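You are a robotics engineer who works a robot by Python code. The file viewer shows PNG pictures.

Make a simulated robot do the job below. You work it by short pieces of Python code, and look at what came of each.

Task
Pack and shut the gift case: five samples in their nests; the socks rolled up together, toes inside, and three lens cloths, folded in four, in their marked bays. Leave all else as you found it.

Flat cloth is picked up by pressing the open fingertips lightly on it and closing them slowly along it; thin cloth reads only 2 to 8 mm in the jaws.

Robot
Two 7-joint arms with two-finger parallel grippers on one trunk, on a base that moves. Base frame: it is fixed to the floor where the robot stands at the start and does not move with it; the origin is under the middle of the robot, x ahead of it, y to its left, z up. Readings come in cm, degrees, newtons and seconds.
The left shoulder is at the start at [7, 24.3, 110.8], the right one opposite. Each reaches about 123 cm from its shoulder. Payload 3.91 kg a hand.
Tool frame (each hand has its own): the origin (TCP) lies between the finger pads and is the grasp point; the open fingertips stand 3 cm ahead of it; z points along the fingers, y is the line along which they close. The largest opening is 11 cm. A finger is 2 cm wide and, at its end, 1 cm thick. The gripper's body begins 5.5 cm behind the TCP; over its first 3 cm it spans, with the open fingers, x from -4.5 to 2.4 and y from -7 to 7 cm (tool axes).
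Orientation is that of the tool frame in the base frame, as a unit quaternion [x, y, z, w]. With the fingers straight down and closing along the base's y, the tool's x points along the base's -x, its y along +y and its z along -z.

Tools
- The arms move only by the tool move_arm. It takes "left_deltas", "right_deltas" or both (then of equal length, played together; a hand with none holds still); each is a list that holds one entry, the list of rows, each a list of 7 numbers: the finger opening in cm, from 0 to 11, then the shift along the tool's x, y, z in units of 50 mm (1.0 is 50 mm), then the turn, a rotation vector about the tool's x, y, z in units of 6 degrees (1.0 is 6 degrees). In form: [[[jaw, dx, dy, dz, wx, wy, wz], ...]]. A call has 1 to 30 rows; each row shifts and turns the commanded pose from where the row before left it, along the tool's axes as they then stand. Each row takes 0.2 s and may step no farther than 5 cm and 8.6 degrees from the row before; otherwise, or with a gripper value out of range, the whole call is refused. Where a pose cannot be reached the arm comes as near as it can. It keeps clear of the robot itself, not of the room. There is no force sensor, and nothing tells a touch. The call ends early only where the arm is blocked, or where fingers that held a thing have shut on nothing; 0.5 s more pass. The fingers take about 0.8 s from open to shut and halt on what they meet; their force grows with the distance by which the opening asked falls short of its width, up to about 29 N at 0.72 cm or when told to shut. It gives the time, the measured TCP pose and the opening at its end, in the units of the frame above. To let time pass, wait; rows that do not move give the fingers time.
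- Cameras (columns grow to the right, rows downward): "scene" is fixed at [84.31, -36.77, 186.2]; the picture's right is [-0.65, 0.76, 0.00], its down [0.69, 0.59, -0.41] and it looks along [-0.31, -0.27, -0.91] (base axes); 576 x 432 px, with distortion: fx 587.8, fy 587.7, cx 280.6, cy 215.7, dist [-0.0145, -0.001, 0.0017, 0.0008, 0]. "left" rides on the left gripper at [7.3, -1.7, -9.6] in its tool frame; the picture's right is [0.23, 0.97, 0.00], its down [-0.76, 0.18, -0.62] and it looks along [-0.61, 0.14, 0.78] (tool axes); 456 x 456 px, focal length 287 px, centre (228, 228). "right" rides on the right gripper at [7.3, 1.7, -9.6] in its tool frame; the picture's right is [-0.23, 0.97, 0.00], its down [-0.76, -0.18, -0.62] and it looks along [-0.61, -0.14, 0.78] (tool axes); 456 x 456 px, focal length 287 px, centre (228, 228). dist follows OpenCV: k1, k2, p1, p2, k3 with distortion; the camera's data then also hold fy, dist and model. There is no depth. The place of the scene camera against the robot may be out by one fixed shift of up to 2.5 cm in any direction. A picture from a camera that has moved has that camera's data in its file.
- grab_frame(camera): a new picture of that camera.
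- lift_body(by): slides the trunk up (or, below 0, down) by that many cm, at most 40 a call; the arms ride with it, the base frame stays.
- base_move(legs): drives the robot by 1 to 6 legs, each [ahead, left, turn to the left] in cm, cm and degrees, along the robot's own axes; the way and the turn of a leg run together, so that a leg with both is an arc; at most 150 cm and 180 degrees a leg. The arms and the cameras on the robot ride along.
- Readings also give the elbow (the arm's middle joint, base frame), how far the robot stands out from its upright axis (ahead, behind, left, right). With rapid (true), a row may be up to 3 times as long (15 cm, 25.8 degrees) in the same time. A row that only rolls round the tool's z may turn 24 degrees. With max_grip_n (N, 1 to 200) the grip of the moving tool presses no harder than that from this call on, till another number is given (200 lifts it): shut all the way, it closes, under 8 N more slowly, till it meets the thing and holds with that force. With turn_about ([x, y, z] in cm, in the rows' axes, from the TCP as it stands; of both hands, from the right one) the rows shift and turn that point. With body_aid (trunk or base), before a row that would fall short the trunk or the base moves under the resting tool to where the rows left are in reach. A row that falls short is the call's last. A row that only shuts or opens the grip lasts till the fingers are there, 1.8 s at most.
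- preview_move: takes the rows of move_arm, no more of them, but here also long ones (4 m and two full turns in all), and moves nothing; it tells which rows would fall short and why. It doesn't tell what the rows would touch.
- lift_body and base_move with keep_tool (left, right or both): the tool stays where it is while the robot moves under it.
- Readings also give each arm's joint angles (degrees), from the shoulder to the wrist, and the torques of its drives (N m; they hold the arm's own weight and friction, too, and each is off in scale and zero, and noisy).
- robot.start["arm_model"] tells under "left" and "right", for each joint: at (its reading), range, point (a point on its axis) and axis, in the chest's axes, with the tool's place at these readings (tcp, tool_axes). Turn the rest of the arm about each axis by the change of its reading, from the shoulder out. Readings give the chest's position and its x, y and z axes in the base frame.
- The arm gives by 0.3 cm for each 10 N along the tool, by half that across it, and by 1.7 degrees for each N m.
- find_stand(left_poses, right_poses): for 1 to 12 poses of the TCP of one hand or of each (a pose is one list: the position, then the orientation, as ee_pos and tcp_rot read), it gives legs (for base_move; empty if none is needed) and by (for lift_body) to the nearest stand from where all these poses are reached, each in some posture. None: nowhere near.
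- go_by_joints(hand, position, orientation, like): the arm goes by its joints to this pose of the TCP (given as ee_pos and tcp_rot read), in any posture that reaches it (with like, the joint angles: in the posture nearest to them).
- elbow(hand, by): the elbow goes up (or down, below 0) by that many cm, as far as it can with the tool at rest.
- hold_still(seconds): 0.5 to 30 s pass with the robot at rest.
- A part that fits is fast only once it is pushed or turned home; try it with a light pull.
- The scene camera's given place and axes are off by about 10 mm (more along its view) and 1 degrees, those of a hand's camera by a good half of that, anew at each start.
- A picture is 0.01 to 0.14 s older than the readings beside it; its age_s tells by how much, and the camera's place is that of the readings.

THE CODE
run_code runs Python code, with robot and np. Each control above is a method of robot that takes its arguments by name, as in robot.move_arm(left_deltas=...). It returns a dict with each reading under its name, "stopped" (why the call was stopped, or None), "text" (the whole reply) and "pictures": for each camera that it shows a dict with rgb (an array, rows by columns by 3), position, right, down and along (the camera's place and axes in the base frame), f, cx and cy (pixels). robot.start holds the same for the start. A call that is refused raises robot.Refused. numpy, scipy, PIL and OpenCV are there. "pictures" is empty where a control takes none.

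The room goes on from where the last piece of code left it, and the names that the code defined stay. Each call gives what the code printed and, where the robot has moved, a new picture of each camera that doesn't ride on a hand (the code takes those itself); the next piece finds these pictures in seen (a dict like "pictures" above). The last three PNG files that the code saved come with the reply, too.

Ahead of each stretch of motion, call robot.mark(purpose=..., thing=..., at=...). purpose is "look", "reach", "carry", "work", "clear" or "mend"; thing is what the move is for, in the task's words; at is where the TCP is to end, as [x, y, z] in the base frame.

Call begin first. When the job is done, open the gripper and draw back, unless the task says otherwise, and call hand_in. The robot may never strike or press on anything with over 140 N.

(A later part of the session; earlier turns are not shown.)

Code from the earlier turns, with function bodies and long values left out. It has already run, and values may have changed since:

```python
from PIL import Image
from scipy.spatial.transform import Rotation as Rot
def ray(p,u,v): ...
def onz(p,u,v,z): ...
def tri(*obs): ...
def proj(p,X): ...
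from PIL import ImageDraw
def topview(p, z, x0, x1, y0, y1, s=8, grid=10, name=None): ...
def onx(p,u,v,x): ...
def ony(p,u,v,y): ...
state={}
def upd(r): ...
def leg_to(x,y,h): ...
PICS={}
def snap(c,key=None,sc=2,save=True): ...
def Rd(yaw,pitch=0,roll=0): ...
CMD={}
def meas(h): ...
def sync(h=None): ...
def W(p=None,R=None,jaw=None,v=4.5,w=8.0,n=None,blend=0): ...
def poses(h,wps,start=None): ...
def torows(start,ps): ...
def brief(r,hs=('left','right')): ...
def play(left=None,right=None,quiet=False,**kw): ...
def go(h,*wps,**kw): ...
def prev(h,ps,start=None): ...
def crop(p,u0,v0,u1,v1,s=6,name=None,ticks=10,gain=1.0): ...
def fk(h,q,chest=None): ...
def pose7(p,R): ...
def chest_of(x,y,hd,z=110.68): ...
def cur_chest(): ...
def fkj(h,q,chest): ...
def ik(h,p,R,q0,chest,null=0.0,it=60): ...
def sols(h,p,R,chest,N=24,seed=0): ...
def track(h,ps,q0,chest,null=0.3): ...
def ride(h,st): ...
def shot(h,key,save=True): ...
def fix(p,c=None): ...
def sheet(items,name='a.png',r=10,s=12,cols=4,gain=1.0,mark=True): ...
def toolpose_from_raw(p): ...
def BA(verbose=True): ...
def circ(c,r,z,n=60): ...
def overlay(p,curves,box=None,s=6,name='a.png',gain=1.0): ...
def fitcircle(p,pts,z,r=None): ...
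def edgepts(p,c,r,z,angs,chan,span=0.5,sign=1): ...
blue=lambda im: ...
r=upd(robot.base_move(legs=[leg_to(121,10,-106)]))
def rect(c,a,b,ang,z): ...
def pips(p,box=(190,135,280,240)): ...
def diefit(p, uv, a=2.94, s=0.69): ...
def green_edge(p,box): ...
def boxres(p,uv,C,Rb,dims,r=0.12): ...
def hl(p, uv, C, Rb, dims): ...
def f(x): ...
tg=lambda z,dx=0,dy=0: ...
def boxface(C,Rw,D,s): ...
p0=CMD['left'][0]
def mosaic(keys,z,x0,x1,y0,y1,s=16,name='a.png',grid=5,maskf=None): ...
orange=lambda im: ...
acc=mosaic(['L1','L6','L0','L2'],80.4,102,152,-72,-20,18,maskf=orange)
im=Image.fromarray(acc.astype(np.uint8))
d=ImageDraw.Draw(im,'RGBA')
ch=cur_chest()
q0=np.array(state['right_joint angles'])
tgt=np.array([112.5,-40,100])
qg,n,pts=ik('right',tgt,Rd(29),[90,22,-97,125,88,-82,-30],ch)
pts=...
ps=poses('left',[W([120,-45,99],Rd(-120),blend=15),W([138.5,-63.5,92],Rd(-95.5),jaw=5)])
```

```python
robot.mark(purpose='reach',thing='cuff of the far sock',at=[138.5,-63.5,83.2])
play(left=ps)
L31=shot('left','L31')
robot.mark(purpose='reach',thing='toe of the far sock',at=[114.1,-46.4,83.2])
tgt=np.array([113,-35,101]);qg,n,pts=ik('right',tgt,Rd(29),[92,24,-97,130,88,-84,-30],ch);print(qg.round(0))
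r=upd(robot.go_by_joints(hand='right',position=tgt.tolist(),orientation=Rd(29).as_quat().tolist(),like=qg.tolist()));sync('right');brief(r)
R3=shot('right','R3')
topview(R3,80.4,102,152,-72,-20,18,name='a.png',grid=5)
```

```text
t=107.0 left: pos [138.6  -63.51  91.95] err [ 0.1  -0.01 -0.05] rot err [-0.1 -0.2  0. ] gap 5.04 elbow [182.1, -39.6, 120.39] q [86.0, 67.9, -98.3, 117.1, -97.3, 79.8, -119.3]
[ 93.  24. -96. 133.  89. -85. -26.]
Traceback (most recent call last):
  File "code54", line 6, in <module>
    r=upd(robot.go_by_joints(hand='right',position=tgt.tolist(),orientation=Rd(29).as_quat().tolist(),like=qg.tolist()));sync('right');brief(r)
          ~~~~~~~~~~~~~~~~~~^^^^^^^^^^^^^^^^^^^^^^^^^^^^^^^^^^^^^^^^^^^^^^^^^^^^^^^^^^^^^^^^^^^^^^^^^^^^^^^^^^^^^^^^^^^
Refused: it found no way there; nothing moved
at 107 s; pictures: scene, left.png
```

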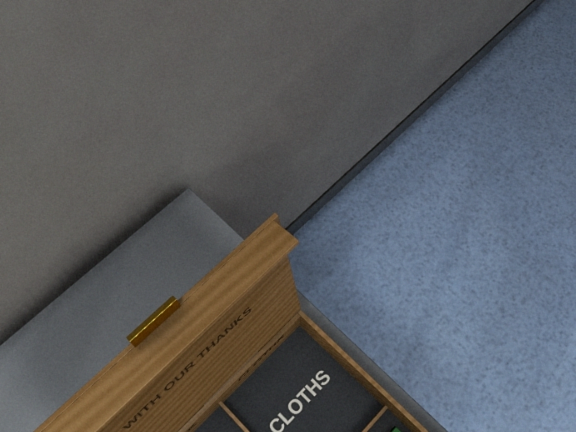

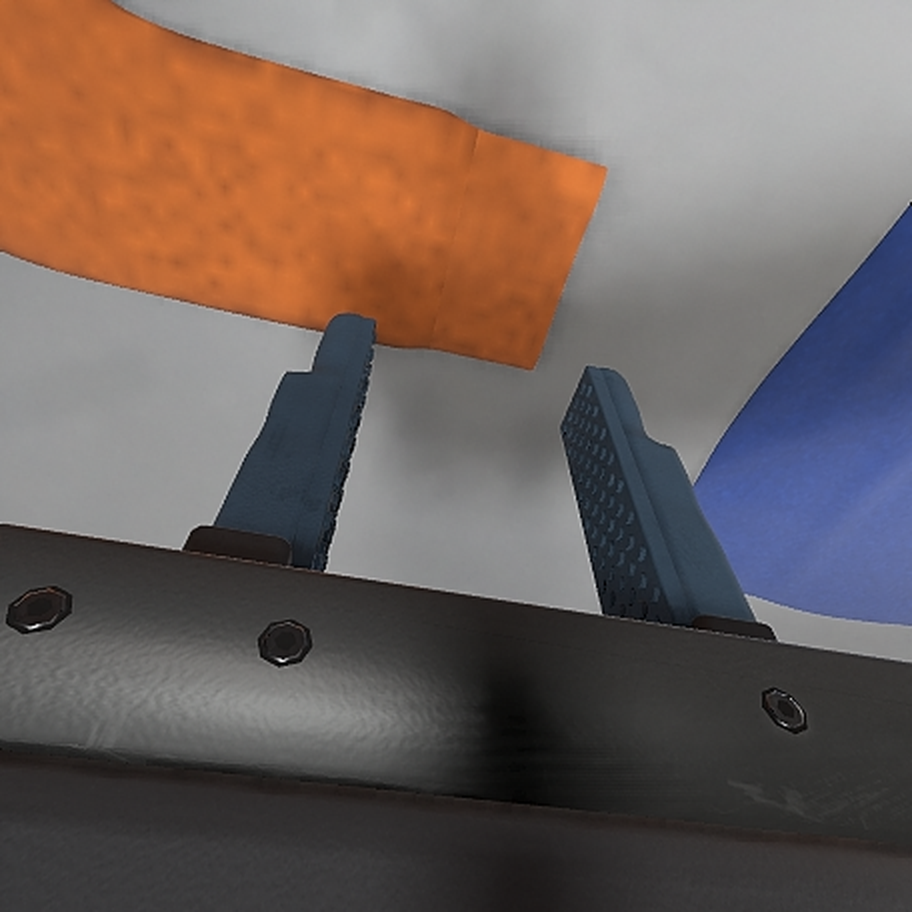

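```python
q0=np.array(state['right_joint angles'])
def jpath(h,qa,qb,n,ch,end=None,jaw=None):
    P0_,Q0_,J0=CMD[h];out=[]
    t0,R0_,_,_=fkj(h,qa,ch);t1,R1_,_,_=fkj(h,qb,ch)
    for s_ in np.arange(1,n+1)/n:
        t,Rt,_,_=fkj(h,qa+(qb-qa)*s_,ch);dp=(P0_-t0)*(1-s_)+((end[0]-t1)*s_ if end else 0)
        dr=Rot.from_rotvec((Q0_*Rot.from_matrix(R0_).inv()).as_rotvec()*(1-s_)+((end[1]*Rot.from_matrix(R1_).inv()).as_rotvec()*s_ if end else 0))
        out.append((t+dp,dr*Rot.from_matrix(Rt),J0 if jaw is None else J0+(jaw-J0)*s_))
    return out
ps=jpath('right',q0,qg,22,ch,(tgt,Rd(29)),jaw=5)
rows=np.array(torows(CMD['right'],ps));print(np.linalg.norm(rows[:,1:4],axis=1).max()*5,np.linalg.norm(rows[:,4:],axis=1).max()*6)
print(np.round([p[0] for p in ps][::3]))
ps2=ps+poses('right',[W([114.1,-46.4,92]),W([114.1,-46.4,83.2])],start=ps[-1]);print(len(ps2),prev('right',ps2))
```

```text
4.375375240395964 7.851414510784878
[[ 51. -12. 128.]
 [ 53. -17. 119.]
 [ 59. -24. 112.]
 [ 68. -31. 107.]
 [ 80. -36. 105.]
 [ 93. -39. 104.]
 [104. -38. 103.]
 [113. -35. 101.]]
28 every row is in reach
at 107 s; pictures: scene
```

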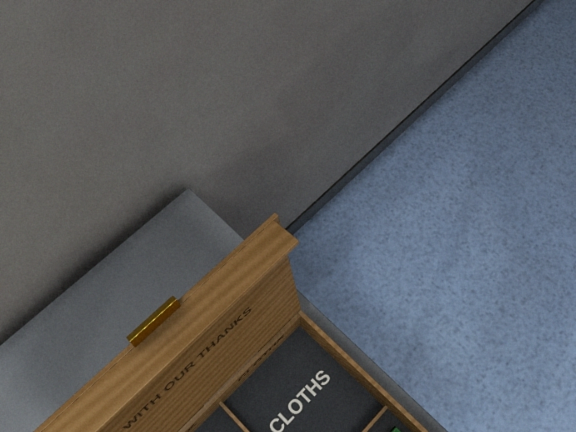

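```python
play(right=ps)
R3=shot('right','R3')
topview(R3,80.4,102,152,-72,-20,18,name='a.png',grid=5)
```

```text
t=112.5 right: pos [113.25 -34.86 101.08] err [0.25 0.14 0.08] rot err [-0.1  0.2 -0.1] gap 4.99 elbow [63.6, -33.0, 114.1] q [80.1, 23.8, -83.9, 134.2, 84.3, -97.9, -25.8]
at 113 s; pictures: scene, right.png, a.png
```

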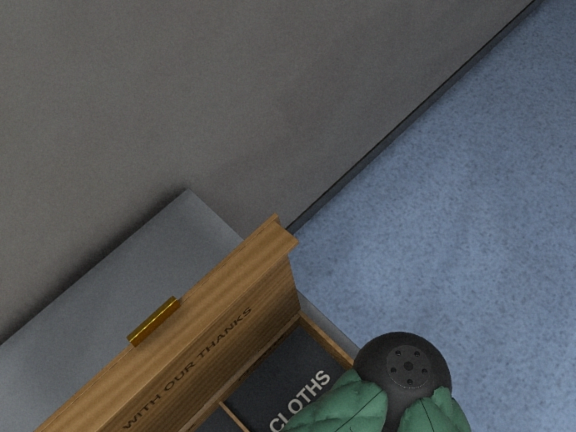

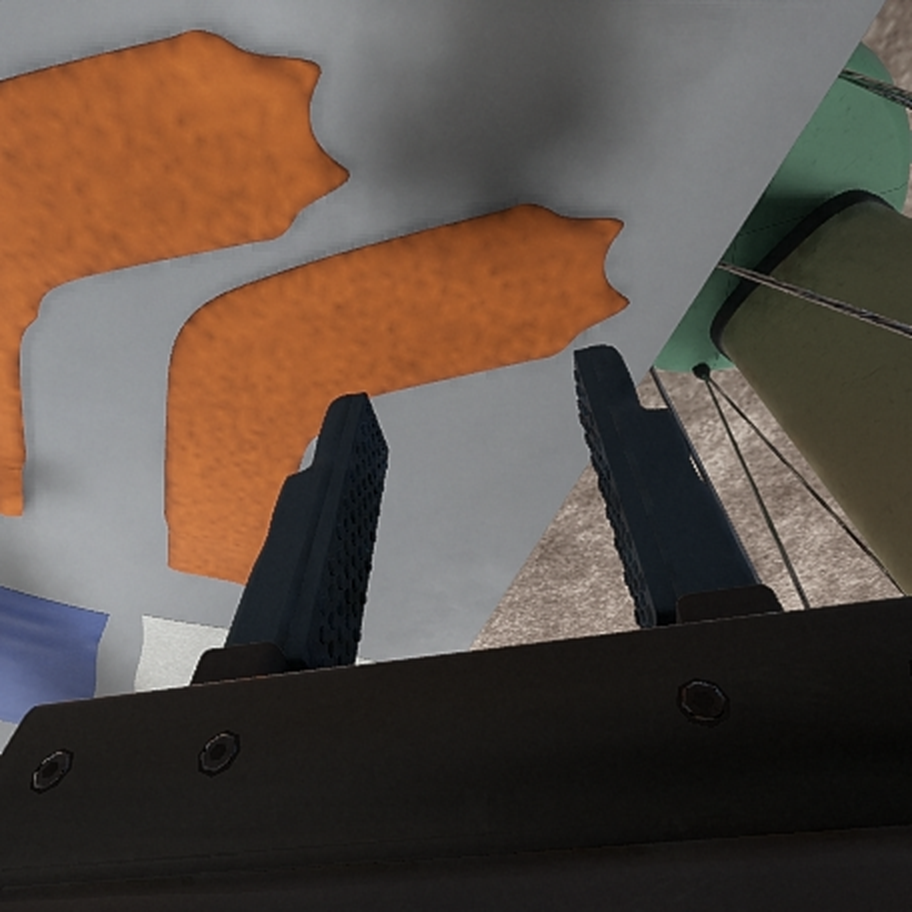

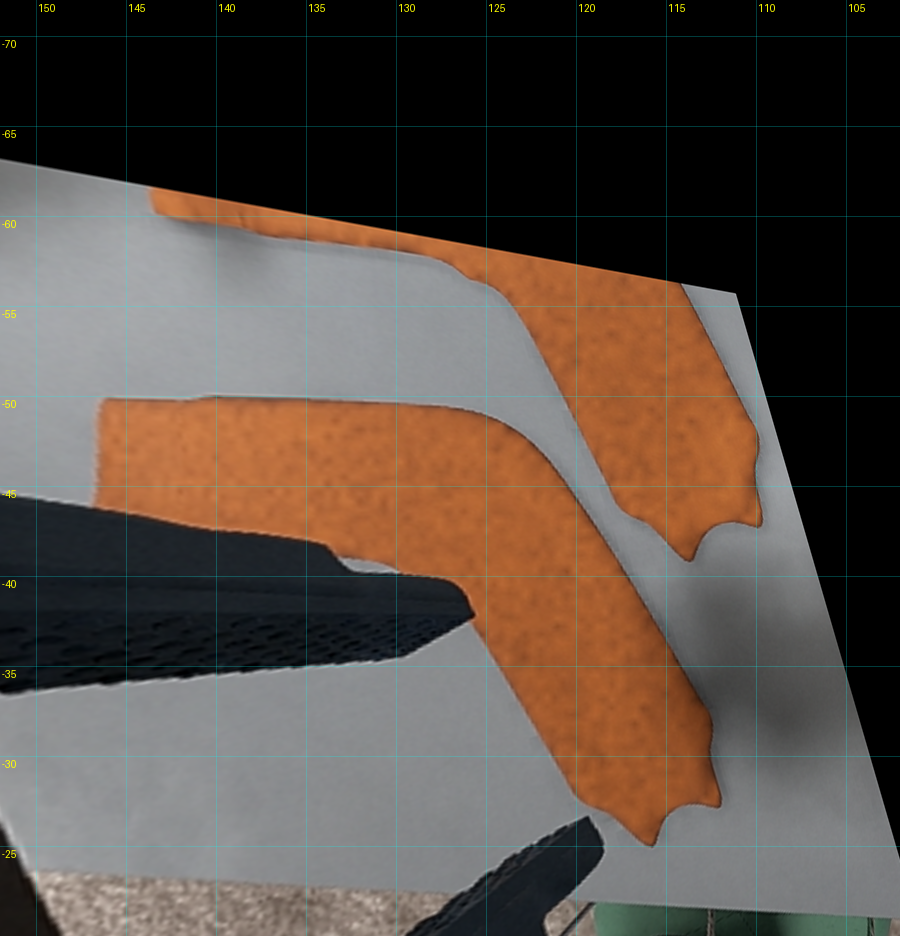

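```python
def both(l=None,r=None,**kw):
    """waypoint lists for both hands, each segment played over the same number of rows"""
    if l and r:
        l=[dict(w) for w in l];r=[dict(w) for w in r];sl=list(CMD['left']);sr=list(CMD['right'])
        for a,b in zip(l,r):
            c=0
            for w,s in((a,sl),(b,sr)):
                p=w['p'] if w['p'] is not None else s[0];q=w['R'] if w['R'] is not None else s[1]
                c=max(c,w['n'] or max(np.linalg.norm(p-s[0])/w['v'],np.degrees((s[1].inv()*q).magnitude())/w['w'],1e-3));s[0],s[1]=p,q
            a['n']=b['n']=c;a['blend']=b['blend']=max(a['blend'],b['blend'])
    return dict(left=poses('left',l) if l else None,right=poses('right',r) if r else None)
def prev2(d):
    n=max(len(x) for x in d.values() if x);idx=np.unique(np.round(np.linspace(0,n-1,min(n,30))).astype(int))
    return robot.preview_move(**{h+'_deltas':[torows(CMD[h],[x[min(i,len(x)-1)] for i in idx])] for h,x in d.items() if x})['text']
d=both([W([138.5,-63.5,88],blend=2),W([138.5,-63.5,84.5],v=2.5,blend=0.3),W([138.5,-63.5,83.2],v=0.6)],
       [W([114.1,-46.4,88],v=4),W([114.1,-46.4,84.5],v=2.5),W([114.1,-46.4,83.2],v=0.6)])
print(prev2(d));play(**d)
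print(state['left_joint torques'],state['right_joint torques'])
shot('left','L32');shot('right','R4')
```

```text
every row is in reach
t=114.6 left: pos [138.67 -63.54  83.23] err [ 0.17 -0.04  0.03] rot err [-0.  -0.2  0. ] gap 5.04 elbow [181.1, -40.5, 117.8] q [80.6, 66.1, -101.4, 114.7, -102.9, 73.4, -118.3]
t=114.6 right: pos [114.32 -46.21  83.27] err [0.22 0.19 0.07] rot err [-0.1  0.2 -0.1] gap 4.99 elbow [66.1, -32.2, 105.7] q [71.1, 21.4, -93.7, 115.6, 69.0, -88.2, -40.2]
[26.67, -1.36, 14.69, 4.01, 0.58, -0.56, -0.26] [37.93, 0.87, 18.63, 8.16, -0.01, 0.16, 0.23]
at 115 s; pictures: scene, left.png, right.png
```

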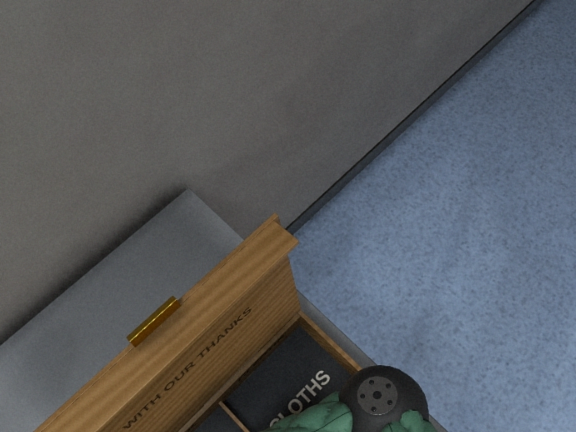

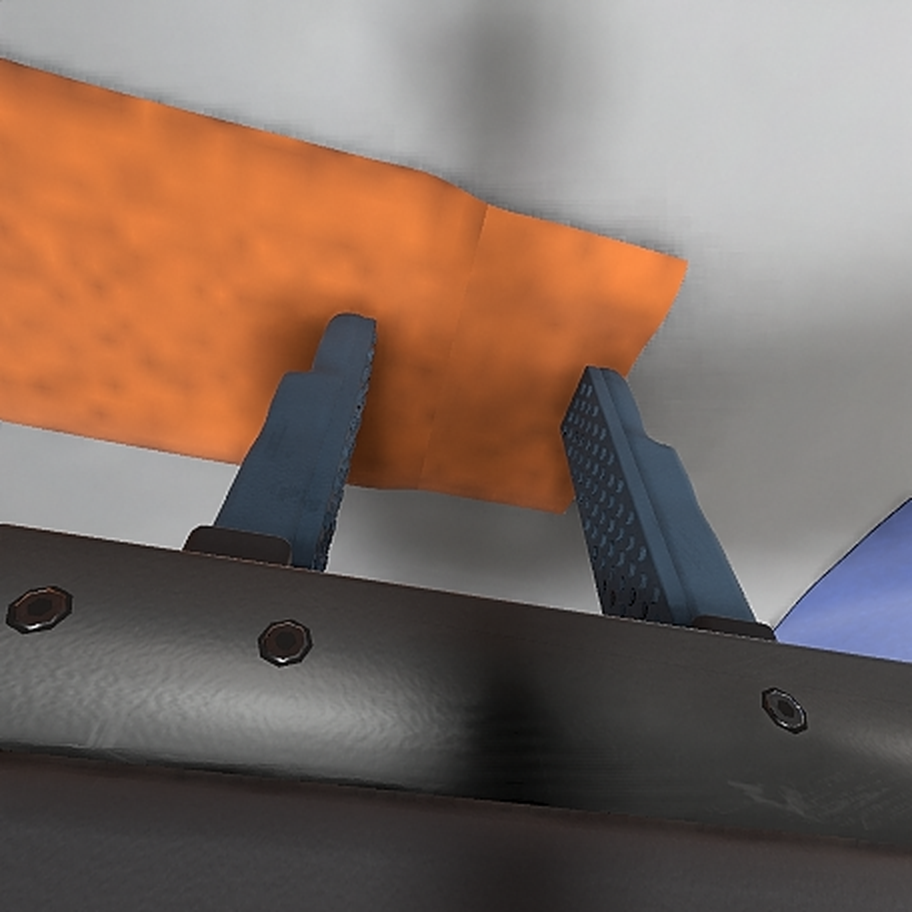

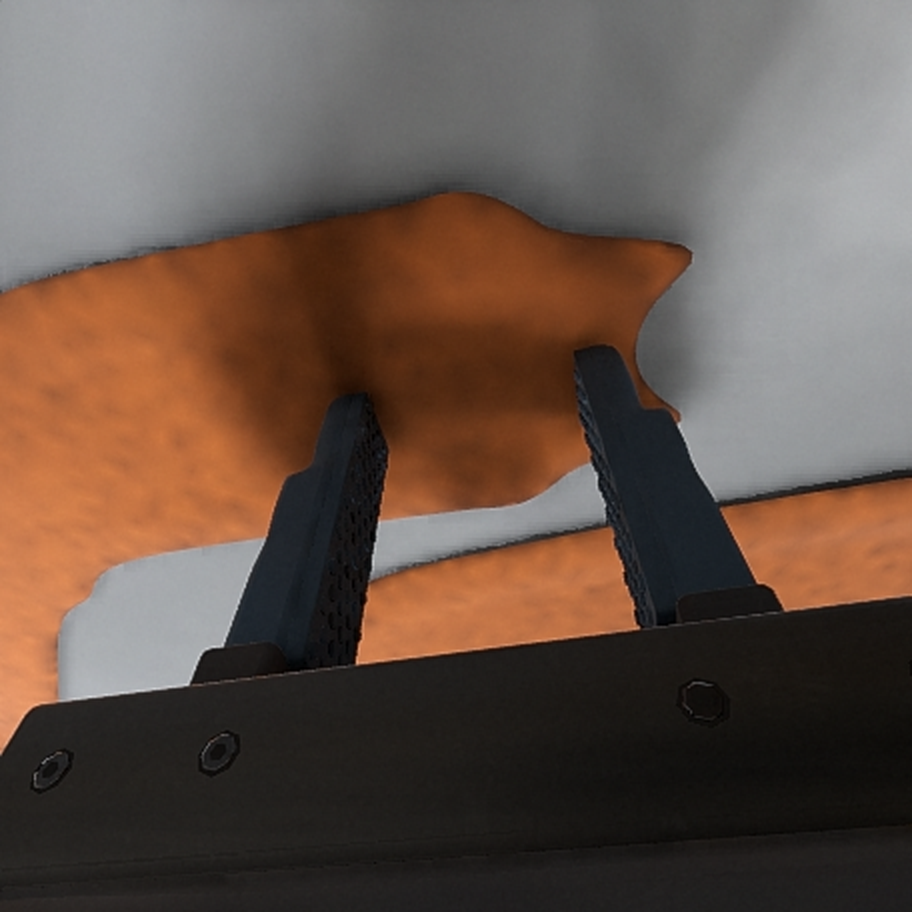

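```python
def pinch(h,g0=None,dz=0.0,step=0.5):
    p,q,j=CMD[h];j=g0 or j;out=[]
    if dz: p=p+[0,0,dz];out.append((p,q,j))
    n=int(np.ceil((j-1.3)/step))
    for k in range(1,n+1): out.append((p,q,j+(1.3-j)*k/n))
    out.append((p,q,0.0));return out
play(left=pinch('left',dz=-0.22),right=pinch('right',dz=-0.25))
print(state['left_joint torques'],state['right_joint torques'])
shot('left','L33');shot('right','R5')
```

```text
t=122.3 left: pos [138.64 -63.58  83.2 ] err [ 0.14 -0.08  0.22] rot err [-0.  -0.2  0.3] gap 0.51 elbow [181.0, -40.6, 117.7] q [80.5, 66.0, -101.2, 114.5, -102.8, 73.4, -118.7]
t=122.3 right: pos [114.4  -46.22  83.18] err [0.3  0.18 0.23] rot err [-0.   0.1 -0.2] gap 0.39 elbow [66.2, -32.2, 105.6] q [71.1, 21.3, -93.7, 115.4, 68.9, -88.1, -40.4]
[24.71, -1.2, 11.11, 2.59, 0.45, -0.5, -0.27] [35.98, 0.61, 16.12, 7.56, 0.17, -0.25, 0.33]
at 122 s; pictures: scene, left.png, right.png
```

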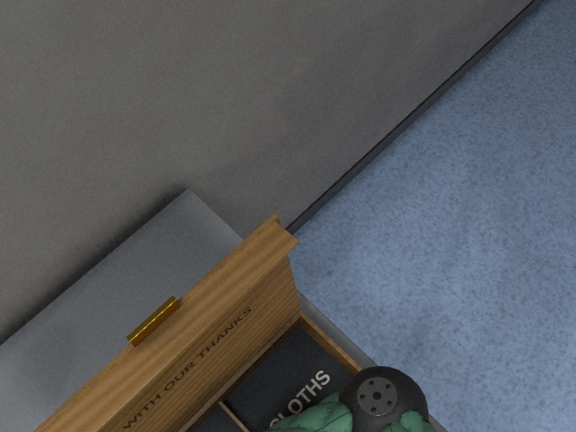

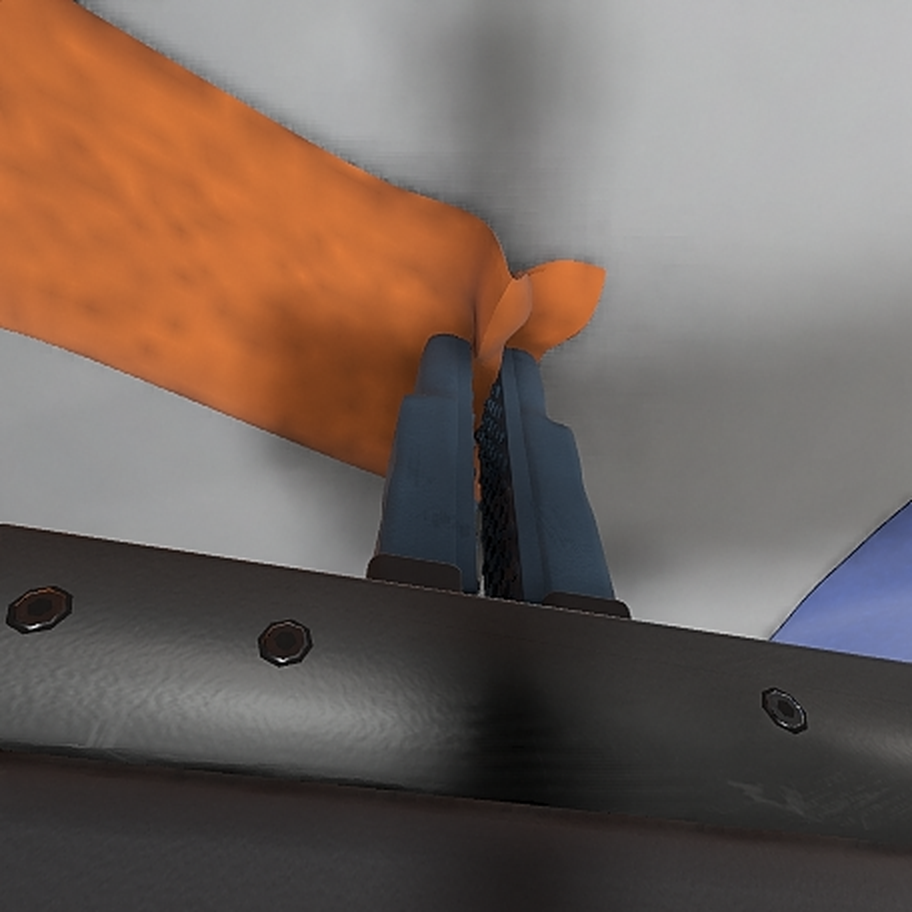

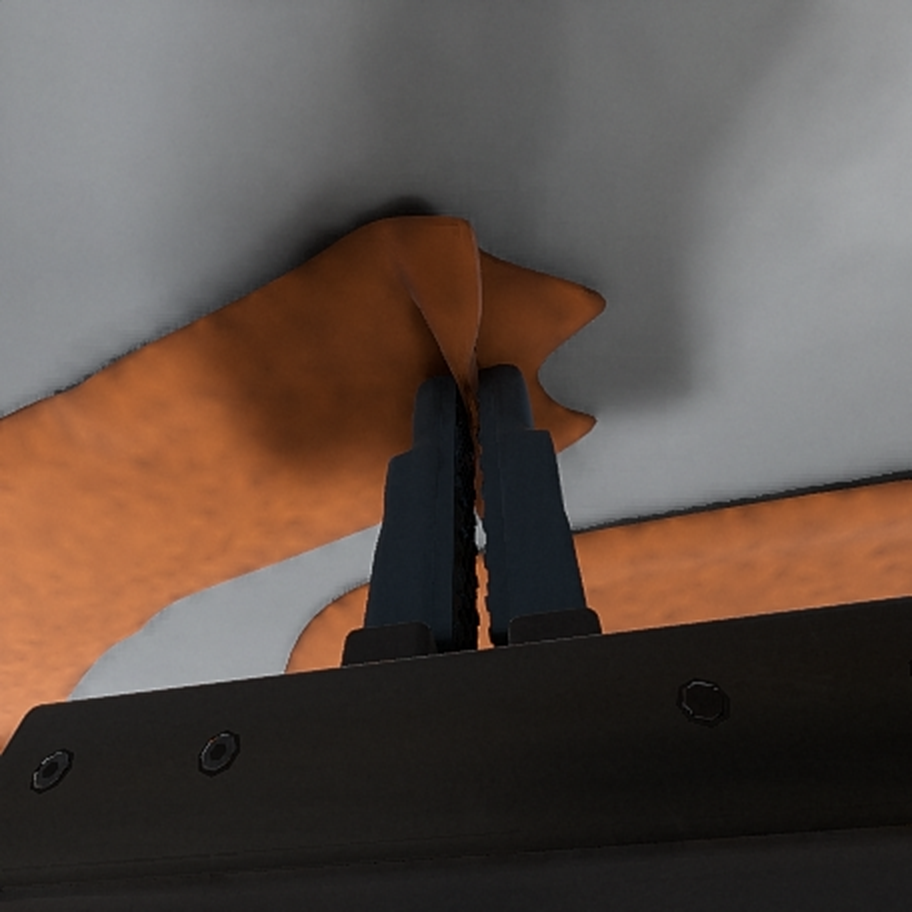

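```python
robot.mark(purpose='carry',thing='far sock onto the near sock',at=[140.1,-45.85,83.6])
Lf=np.array([140.0,-45.8,0]);Rf=np.array([117.75,-32.3,0]);Z=lambda z:np.array([0,0,z])
d=both([W([136.6,-62.3,90.5],v=2.2,blend=3),W(Lf+[-1.5,-6,91],Rd(-93),v=2.5,blend=3),W(Lf+[0,0,86],Rd(-92),v=1.5)],
       [W([115.3,-47.4,90.5],v=2.2),W(Rf+[-1.5,-5.5,91],Rd(31),v=2.5),W(Rf+[0,0,86],Rd(32.4),v=1.5)])
print(prev2(d));play(**d)
L34=shot('left','L34');R6=shot('right','R6')
```

```text
every row is in reach
t=126.2 left: pos [140.08 -45.75  85.99] err [ 0.08  0.05 -0.01] rot err [ 0.   0.2 -0.1] gap 0.46 elbow [186.9, -33.4, 118.7] q [79.9, 75.8, -103.7, 137.3, -109.9, 76.2, -101.5]
t=126.2 right: pos [117.91 -32.07  86.13] err [0.16 0.23 0.13] rot err [-0.1  0.1 -0.2] gap 0.39 elbow [67.8, -32.9, 104.3] q [70.1, 19.4, -95.9, 130.9, 67.3, -93.1, -26.9]
at 126 s; pictures: scene, left.png, right.png
```

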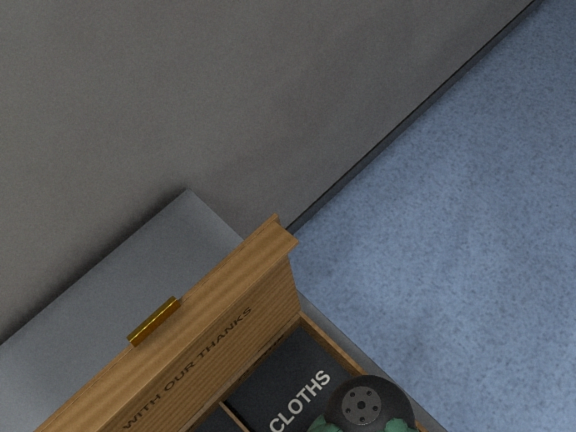

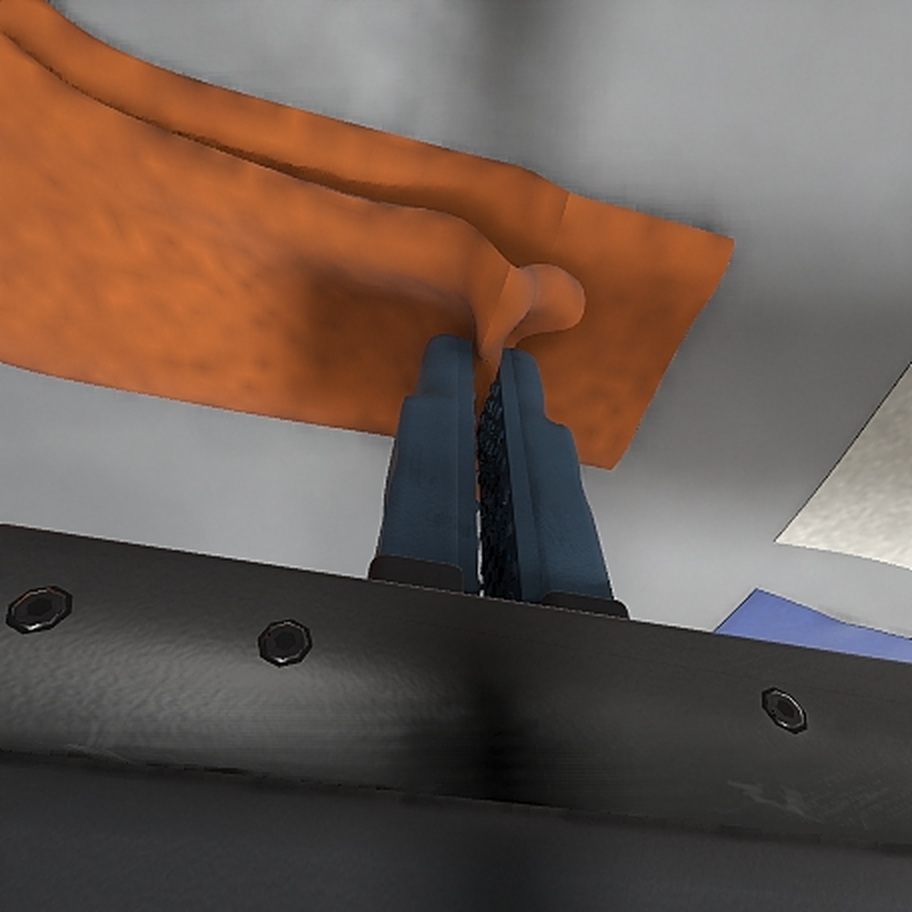

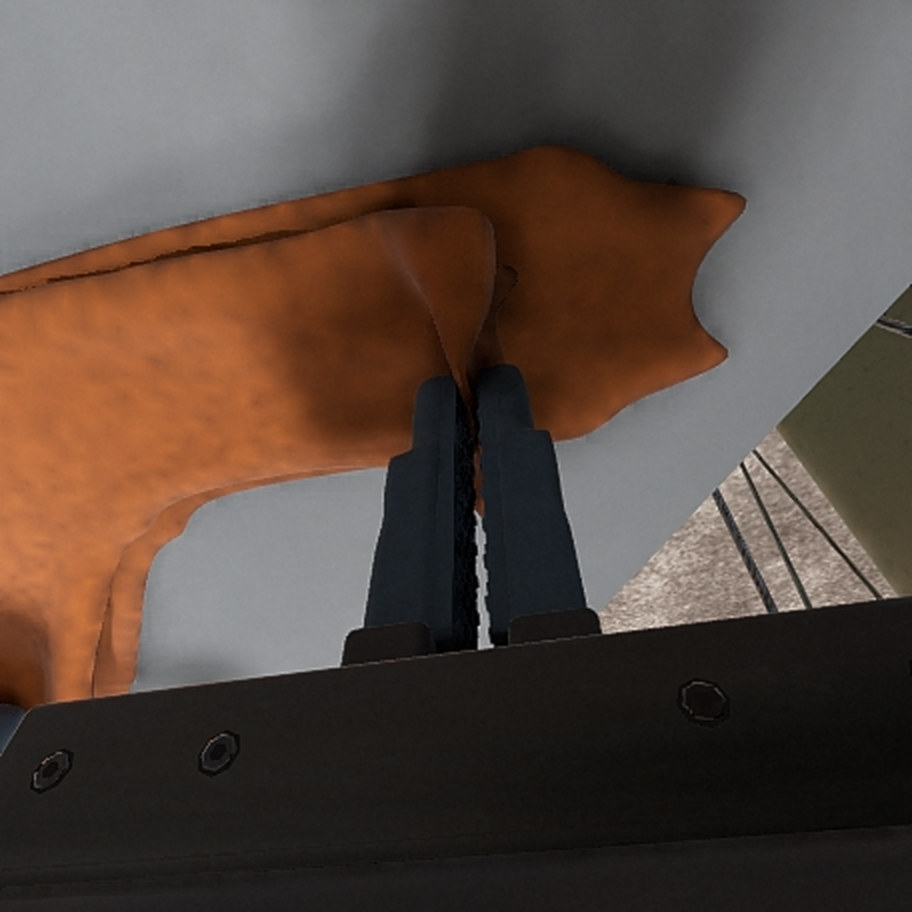

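```python
a=topview(L34,80.7,105,152,-56,-22,20,grid=5);b=topview(R6,80.7,105,152,-56,-22,20,grid=5);a.save('a.png');b.save('b.png')
```

```text
at 126 s; pictures: a.png, b.png
```

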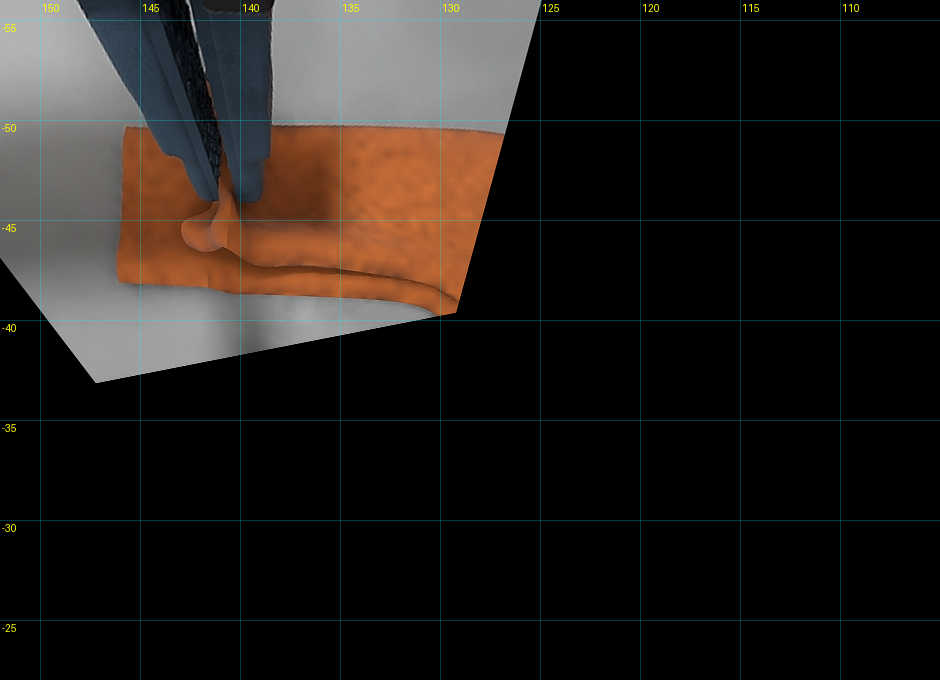

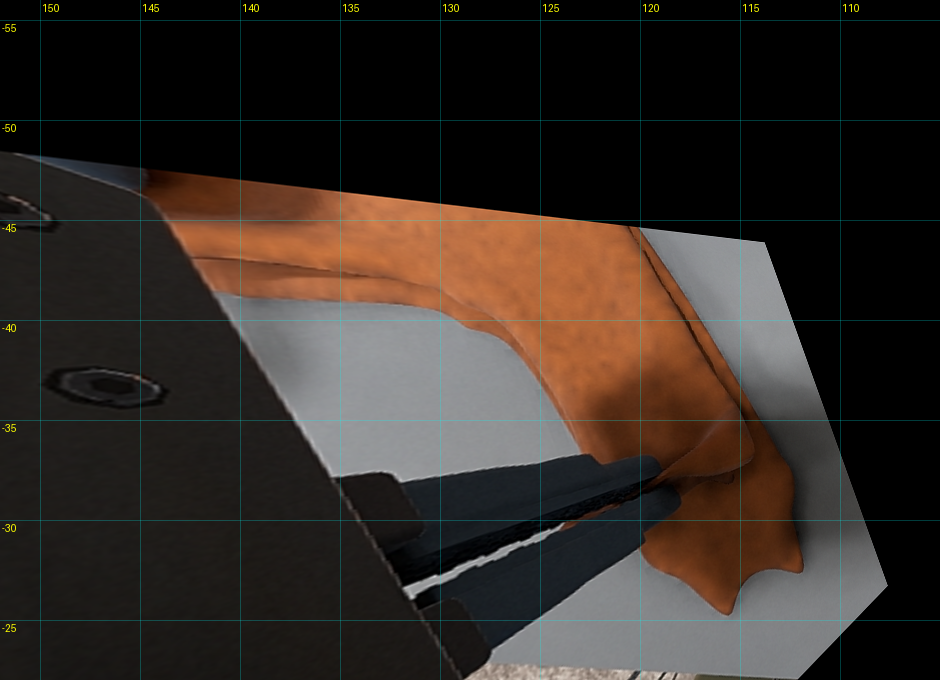

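```python
uf=np.array([0.535,-0.845,0]);ul=np.array([-1.0,0.03,0])
Lf=np.array([140.0,-45.6,0]);Rf=np.array([117.65,-32.35,0])
d=both([W(Lf+ul*0.8+Z(84.2),v=0.8),W(Lf+ul*0.8+Z(83.5),v=0.5)],[W(Rf+uf*1.2+Z(84.1),v=0.8),W(Rf+uf*1.2+Z(83.45),v=0.5)])
play(**d)
robot.mark(purpose='work',thing='spread the sock ends flat',at=[142.3,-45.7,83.5])
CMD['left'][2]=0.7;CMD['right'][2]=0.7
d=both([W(Lf-ul*2.2+Z(83.55),jaw=5.2,n=7),W(Lf-ul*2.2+Z(88),v=2.2)],[W(Rf-uf*2.0+Z(83.5),jaw=5.2,n=7),W(Rf-uf*2.0+Z(88),v=2.2)])
play(**d)
L35=shot('left','L35');R7=shot('right','R7')
```

```text
t=127.6 left: pos [139.27 -45.61  83.62] err [ 0.07 -0.03  0.12] rot err [ 0.   0.  -0.1] gap 0.46 elbow [186.0, -34.6, 117.7] q [77.7, 74.0, -104.5, 136.2, -112.4, 74.7, -100.1]
t=127.6 right: pos [118.47 -33.12  83.62] err [0.18 0.24 0.17] rot err [-0.1  0.1 -0.2] gap 0.39 elbow [68.4, -32.7, 103.1] q [68.9, 18.8, -97.3, 128.3, 65.3, -91.7, -28.4]
t=130.2 left: pos [142.26 -45.64  87.99] err [ 0.06  0.03 -0.01] rot err [ 0.3 -0.   0.1] gap 5.24 elbow [188.7, -30.6, 119.4] q [79.7, 79.5, -101.1, 138.4, -107.8, 77.3, -104.8]
t=130.2 right: pos [116.75 -30.4   88.17] err [0.17 0.26 0.17] rot err [-0.1 -0.  -0.2] gap 5.2 elbow [66.7, -32.5, 105.2] q [70.9, 20.7, -94.8, 134.1, 68.8, -94.3, -25.5]
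at 130 s; pictures: scene, left.png, right.png
```

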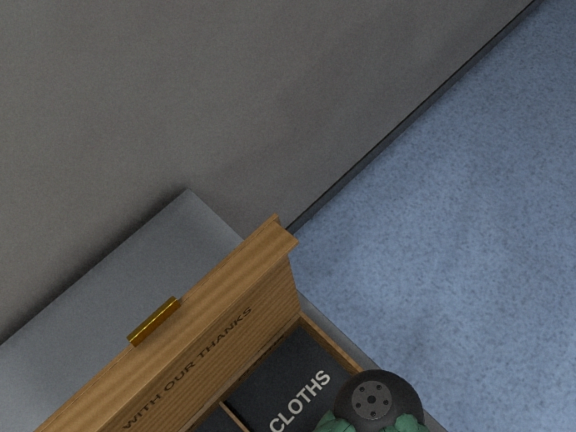

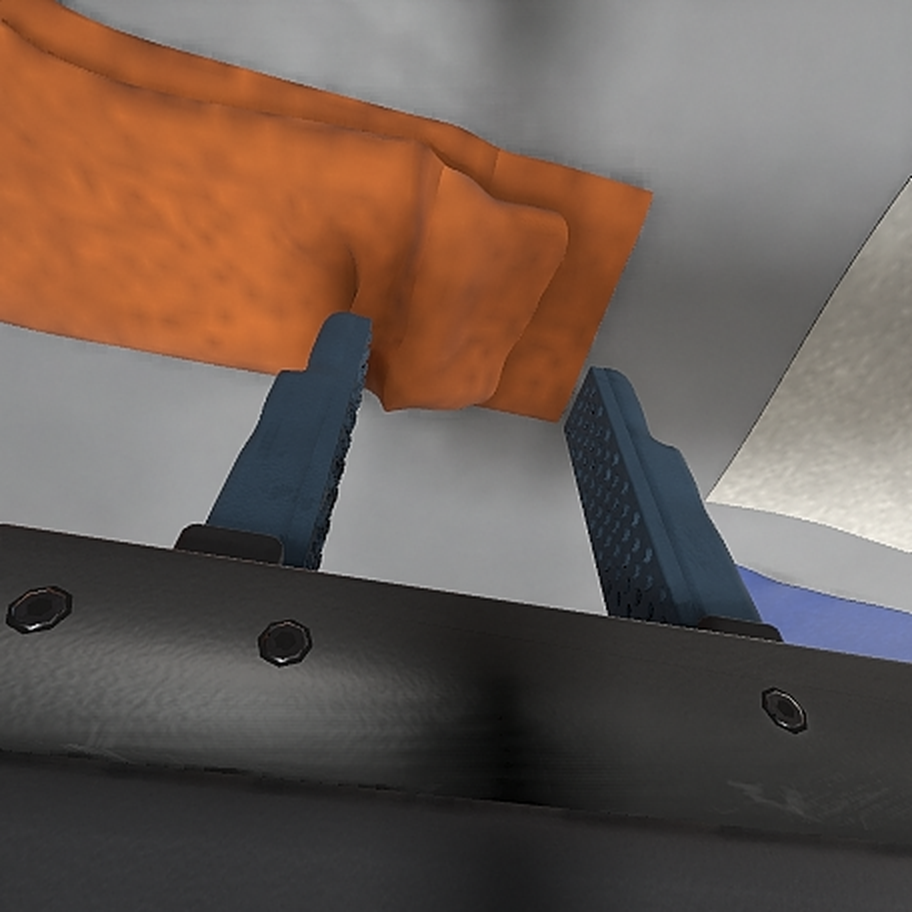

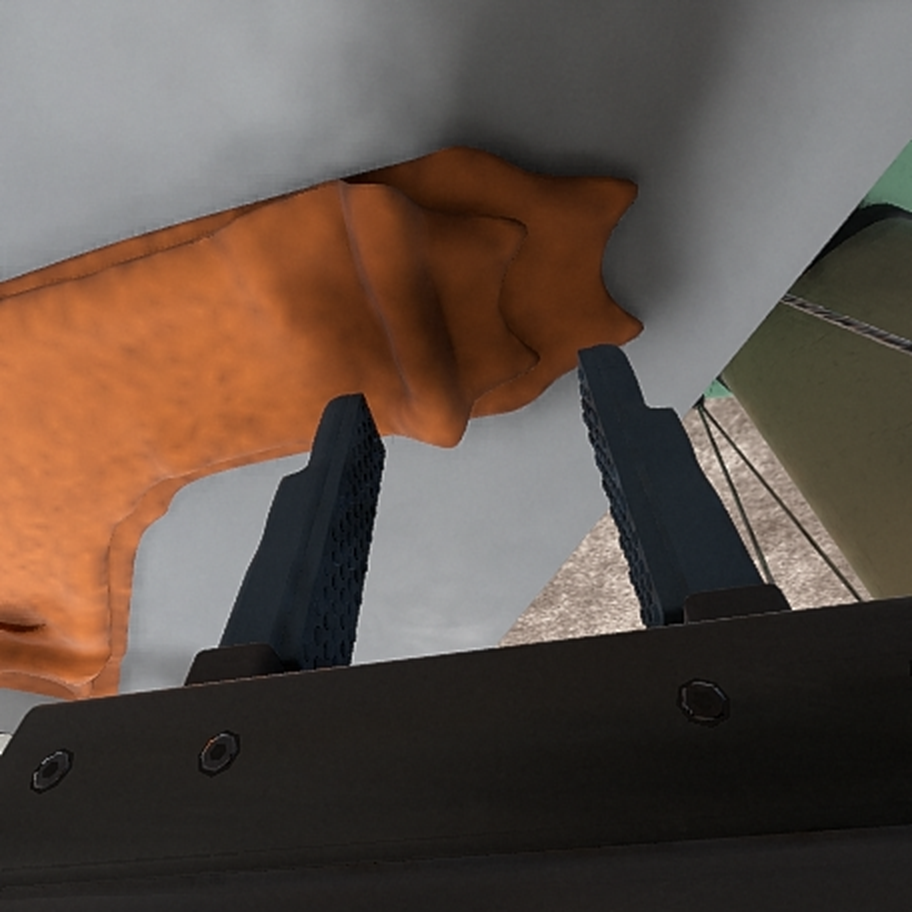

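```python
topview(R7,80.8,107,135,-48,-21,34,grid=2,name='a.png')
topview(L35,80.8,125,152,-55,-35,34,grid=2,name='b.png')
for nm,u,v in [('A sp1',319,93),('A sp2',321.5,165),('A notch',301,130),('B sp1',263,115),('B sp2',269.5,178.5),('B notch',250.5,148),('ridge a',170.5,90),('ridge b',228,222)]:
    for z in (80.4,81,82): 
        X=onz(R7,u,v,z);d_=X-[113.9,-26.1,z];print(nm,z,X.round(1)[:2],'s',round(d_@uf,1),'t',round(d_@[0.845,0.535,0],1),end=' | ')
    print()
```

```text
A sp1 80.4 [111.6 -27.5] s -0.0 t -2.7 | A sp1 81 [111.5 -27.7] s 0.1 t -2.9 | A sp1 82 [111.4 -28.1] s 0.4 t -3.2 | 
A sp2 80.4 [115.3 -25.1] s -0.1 t 1.7 | A sp2 81 [115.1 -25.4] s 0.1 t 1.4 | A sp2 82 [114.8 -25.9] s 0.3 t 0.8 | 
A notch 80.4 [113.8 -27.5] s 1.1 t -0.8 | A notch 81 [113.6 -27.7] s 1.2 t -1.1 | A notch 82 [113.4 -28. ] s 1.3 t -1.5 | 
B sp1 80.4 [113.7 -29.9] s 3.2 t -2.2 | B sp1 81 [113.6 -30.1] s 3.2 t -2.4 | B sp1 82 [113.3 -30.3] s 3.2 t -2.7 | 
B sp2 80.4 [117.4 -27.8] s 3.3 t 2.0 | B sp2 81 [117.1 -28. ] s 3.4 t 1.6 | B sp2 82 [116.6 -28.4] s 3.4 t 1.1 | 
B notch 80.4 [115.8 -29.9] s 4.2 t -0.4 | B notch 81 [115.6 -30. ] s 4.2 t -0.6 | B notch 82 [115.2 -30.2] s 4.2 t -1.1 | 
ridge a 80.4 [114.2 -35.3] s 7.9 t -4.6 | ridge a 81 [114.1 -35.2] s 7.8 t -4.7 | ridge a 82 [113.8 -35.1] s 7.5 t -4.9 | 
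ridge b 80.4 [121.8 -29.2] s 6.8 t 5.0 | ridge b 81 [121.3 -29.4] s 6.7 t 4.5 | ridge b 82 [120.6 -29.6] s 6.6 t 3.8 |
at 130 s; pictures: a.png, b.png
```

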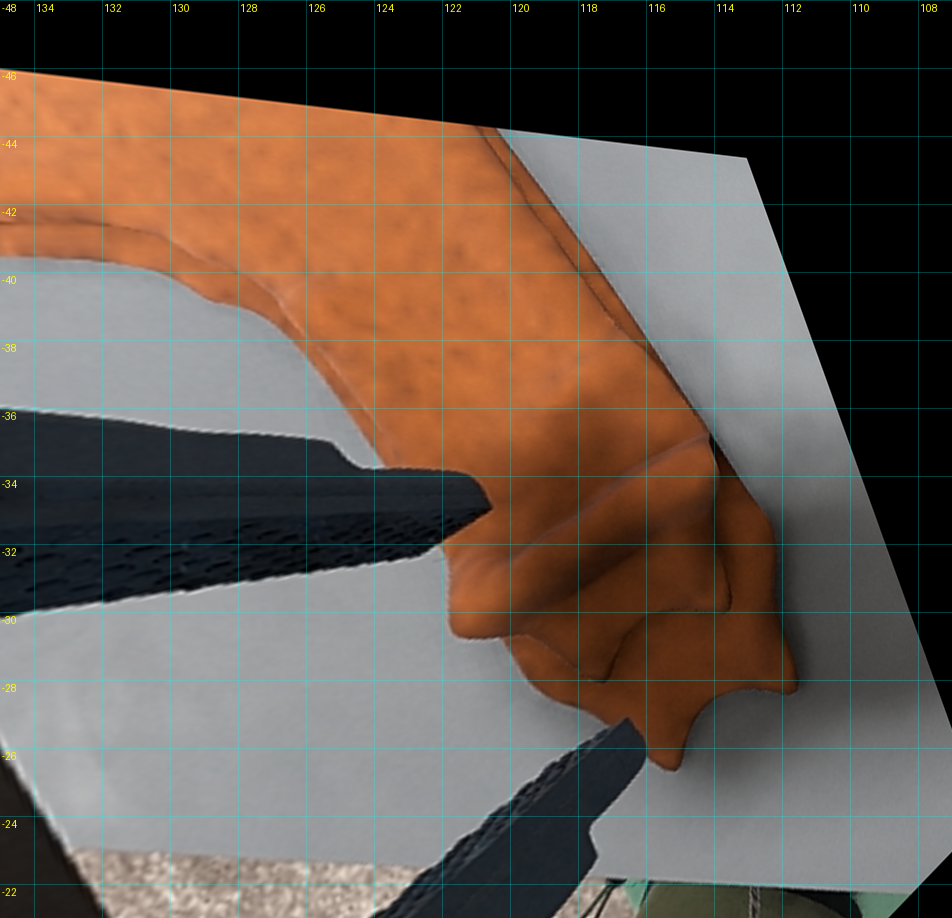

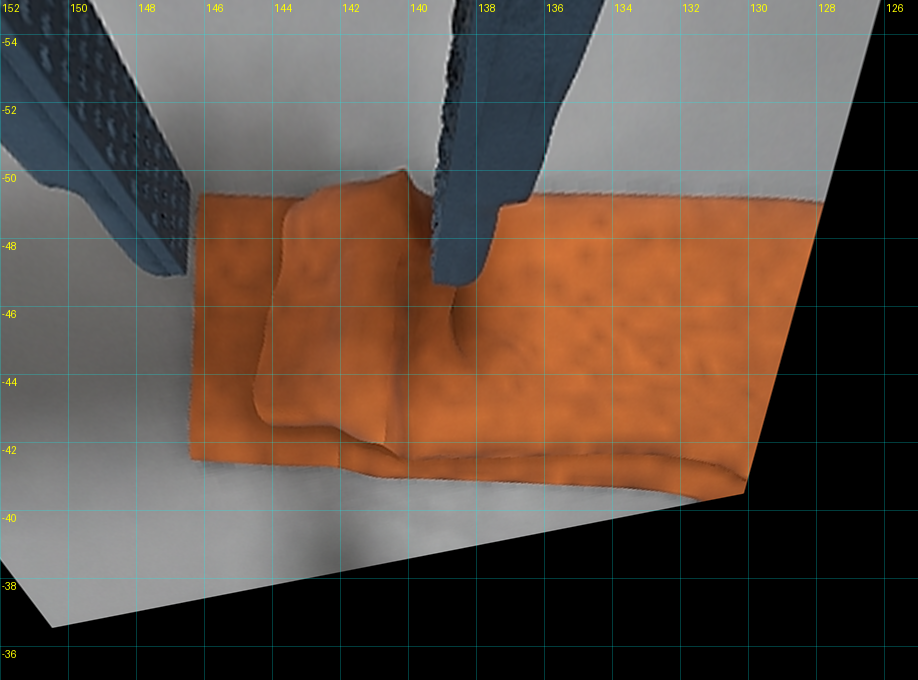

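```python
O=np.array([113.9,-26.1,0]);tf=np.array([0.845,0.535,0])
def ST(s,t,z): return O+uf*s+tf*t+Z(z)
def tip(X,Q,**k): return W(np.array(X)-Q.apply([0,0,3]),Q,**k)
YF=-147.6
print(Rd(YF).apply([0,1,0]),Rd(YF,0,30).apply([0,0,1])@uf)
d=both([W([130,-38,92],Rd(-120),blend=6),tip(ST(3.0,-0.6,84.5),Rd(YF,0,-3),jaw=4.8)],[W([106,-31,96],Rd(15),blend=6),W([96,-33,103],Rd(-5),jaw=9)])
print(prev2(d))
s=d['left'][-1];ps=poses('left',[tip(ST(3,-0.6,80.1),Rd(YF,0,-3)),tip(ST(7,-0.6,83.5),Rd(YF,0,25)),tip(ST(10.3,-0.6,82.8),Rd(YF,0,55))],start=s)
print(prev('left',d['left']+ps));print(np.round([np.r_[t[0],t[2][3]] for t in track('left',d['left']+ps,state['left_joint angles'],cur_chest())][::3]))
```

```text
[ 0.53582679 -0.84432793  0.        ] -0.5000622161814829
left hand would fall short: row 4 (row 4: joint 4 at its end (1 is at the shoulder); short by 4.0 cm and 7.0 degrees; the last pose is in reach with the trunk moved by -30.0 cm; with body_aid the robot looks for a place from which the rows are in reach)
left hand would fall short: row 4, 7, 8, 9 (row 4: joint 4 at its end (1 is at the shoulder); short by 4.0 cm and 7.0 degrees; another posture of the arm reaches the last pose; with body_aid the robot looks for a place from which the rows are in reach)
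[[  74.   75.  -95.  140. -108.   81. -107.  187.  -34.  117.]
 [  76.   61.  -95.  144. -108.   86. -110.  178.  -44.  115.]
 [  82.   40. -107.  144. -112.   85. -108.  161.  -54.  115.]
 [  78.   38. -109.  140. -114.   78. -116.  160.  -54.  112.]
 [  69.   51.  -95.  136.  -95.   68. -139.  171.  -48.  109.]
 [  48.   56.  -73.  127.  -75.   70. -162.  176.  -40.  100.]]
at 130 s; pictures: scene
```

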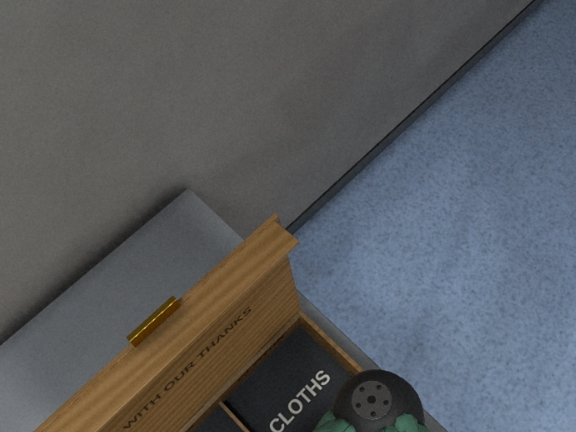

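```python
robot.mark(purpose='reach',thing='toes of both socks',at=[115,-29,83.2])
r=upd(robot.base_move(legs=[leg_to(137,24,-95)],keep_tool='both'));brief(r);sync();print(r['robot x, y, heading'])
d=both([W([130,-38,91],Rd(-120),blend=6),tip(ST(3.0,-0.6,84.5),Rd(YF,0,-3),jaw=4.8)],[W([106,-31,96],Rd(15),blend=6),W([96,-33,103],Rd(-5),jaw=9)])
print(prev2(d))
s=d['left'][-1];ps=poses('left',[tip(ST(3,-0.6,80.1),Rd(YF,0,-3)),tip(ST(7,-0.6,83.5),Rd(YF,0,25)),tip(ST(10.3,-0.6,82.8),Rd(YF,0,55))],start=s)
print(prev('left',d['left']+ps));print(np.round([np.r_[t[0],t[2][3]] for t in track('left',d['left']+ps,state['left_joint angles'],cur_chest())][::3]))
```

```text
t=135.2 left: pos [141.98 -45.67  87.99] err [-0.22 -0.   -0.01] rot err [0.  0.2 0.1] gap 5.24 elbow [189.51, -31.0, 116.6] q [82.9, 40.9, -98.1, 112.8, -100.4, 80.2, -103.9]
t=135.2 right: pos [116.44 -30.39  88.15] err [-0.14  0.27  0.15] rot err [ 0.  -0.1 -0.1] gap 5.2 elbow [69.6, -12.9, 112.2] q [73.9, 51.3, -91.2, 130.3, 72.9, -86.0, -47.7]
[137.3, 23.45, -95.0]
every row is in reach
left hand would fall short: row 6, 7, 8, 9 (row 6: the arm would meet the other arm; short by 2.6 cm and 4.0 degrees; another posture of the arm reaches the last pose; with body_aid the robot looks for a place from which the rows are in reach)
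[[  84.   37. -100.  113.  -99.   80. -107.  187.  -33.  117.]
 [  88.   27. -103.  115.  -98.   79. -117.  178.  -37.  120.]
 [  89.   13. -107.  113.  -99.   77. -125.  165.  -40.  121.]
 [  84.   12. -106.  109.  -99.   73. -134.  164.  -40.  116.]
 [  74.   20.  -93.  105.  -85.   73. -151.  172.  -37.  108.]
 [  57.   22.  -74.   96.  -75.   82. -165.  174.  -31.   95.]]
at 135 s; pictures: scene
```

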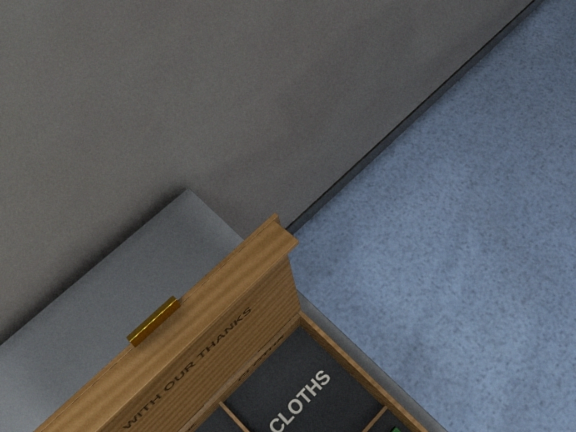

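```python
play(**d)
L36=shot('left','L36',save=False);R8=shot('right','R8')
def tipbox(Q,X,gap,sy): return X+Q.apply(np.array([[1,sy*gap/2,0],[-1,sy*gap/2,0],[-1,sy*(gap/2+1),0],[1,sy*(gap/2+1),0],[1,sy*gap/2,0]]))
overlay(L36,[tipbox(Rd(YF),ST(3,-0.6,80.6),4.8,s_) for s_ in(-1,1)],box=(100,20,380,260),s=3)
ps=poses('left',[tip(ST(3,-0.6,80.1),Rd(YF,0,-3)),tip(ST(7,-0.6,83.5),Rd(YF,0,25)),tip(ST(10.3,-0.6,82.8),Rd(YF,0,55))]);print(prev('left',ps))
```

```text
t=138.0 left: pos [115.   -28.81  87.48] err [ 0.09  0.01 -0.02] rot err [-0.   0.1  0.1] gap 4.95 elbow [162.8, -39.2, 115.6] q [83.4, 11.0, -101.4, 112.9, -103.4, 83.3, -128.9]
t=138.0 right: pos [ 96.08 -32.91 103.07] err [0.08 0.09 0.07] rot err [ 0.1 -0.  -0.2] gap 8.99 elbow [60.6, 2.8, 120.2] q [82.2, 71.6, -80.7, 127.2, 88.5, -92.8, -34.8]
every row is in reach
at 138 s; pictures: scene, right.png, a.png
```

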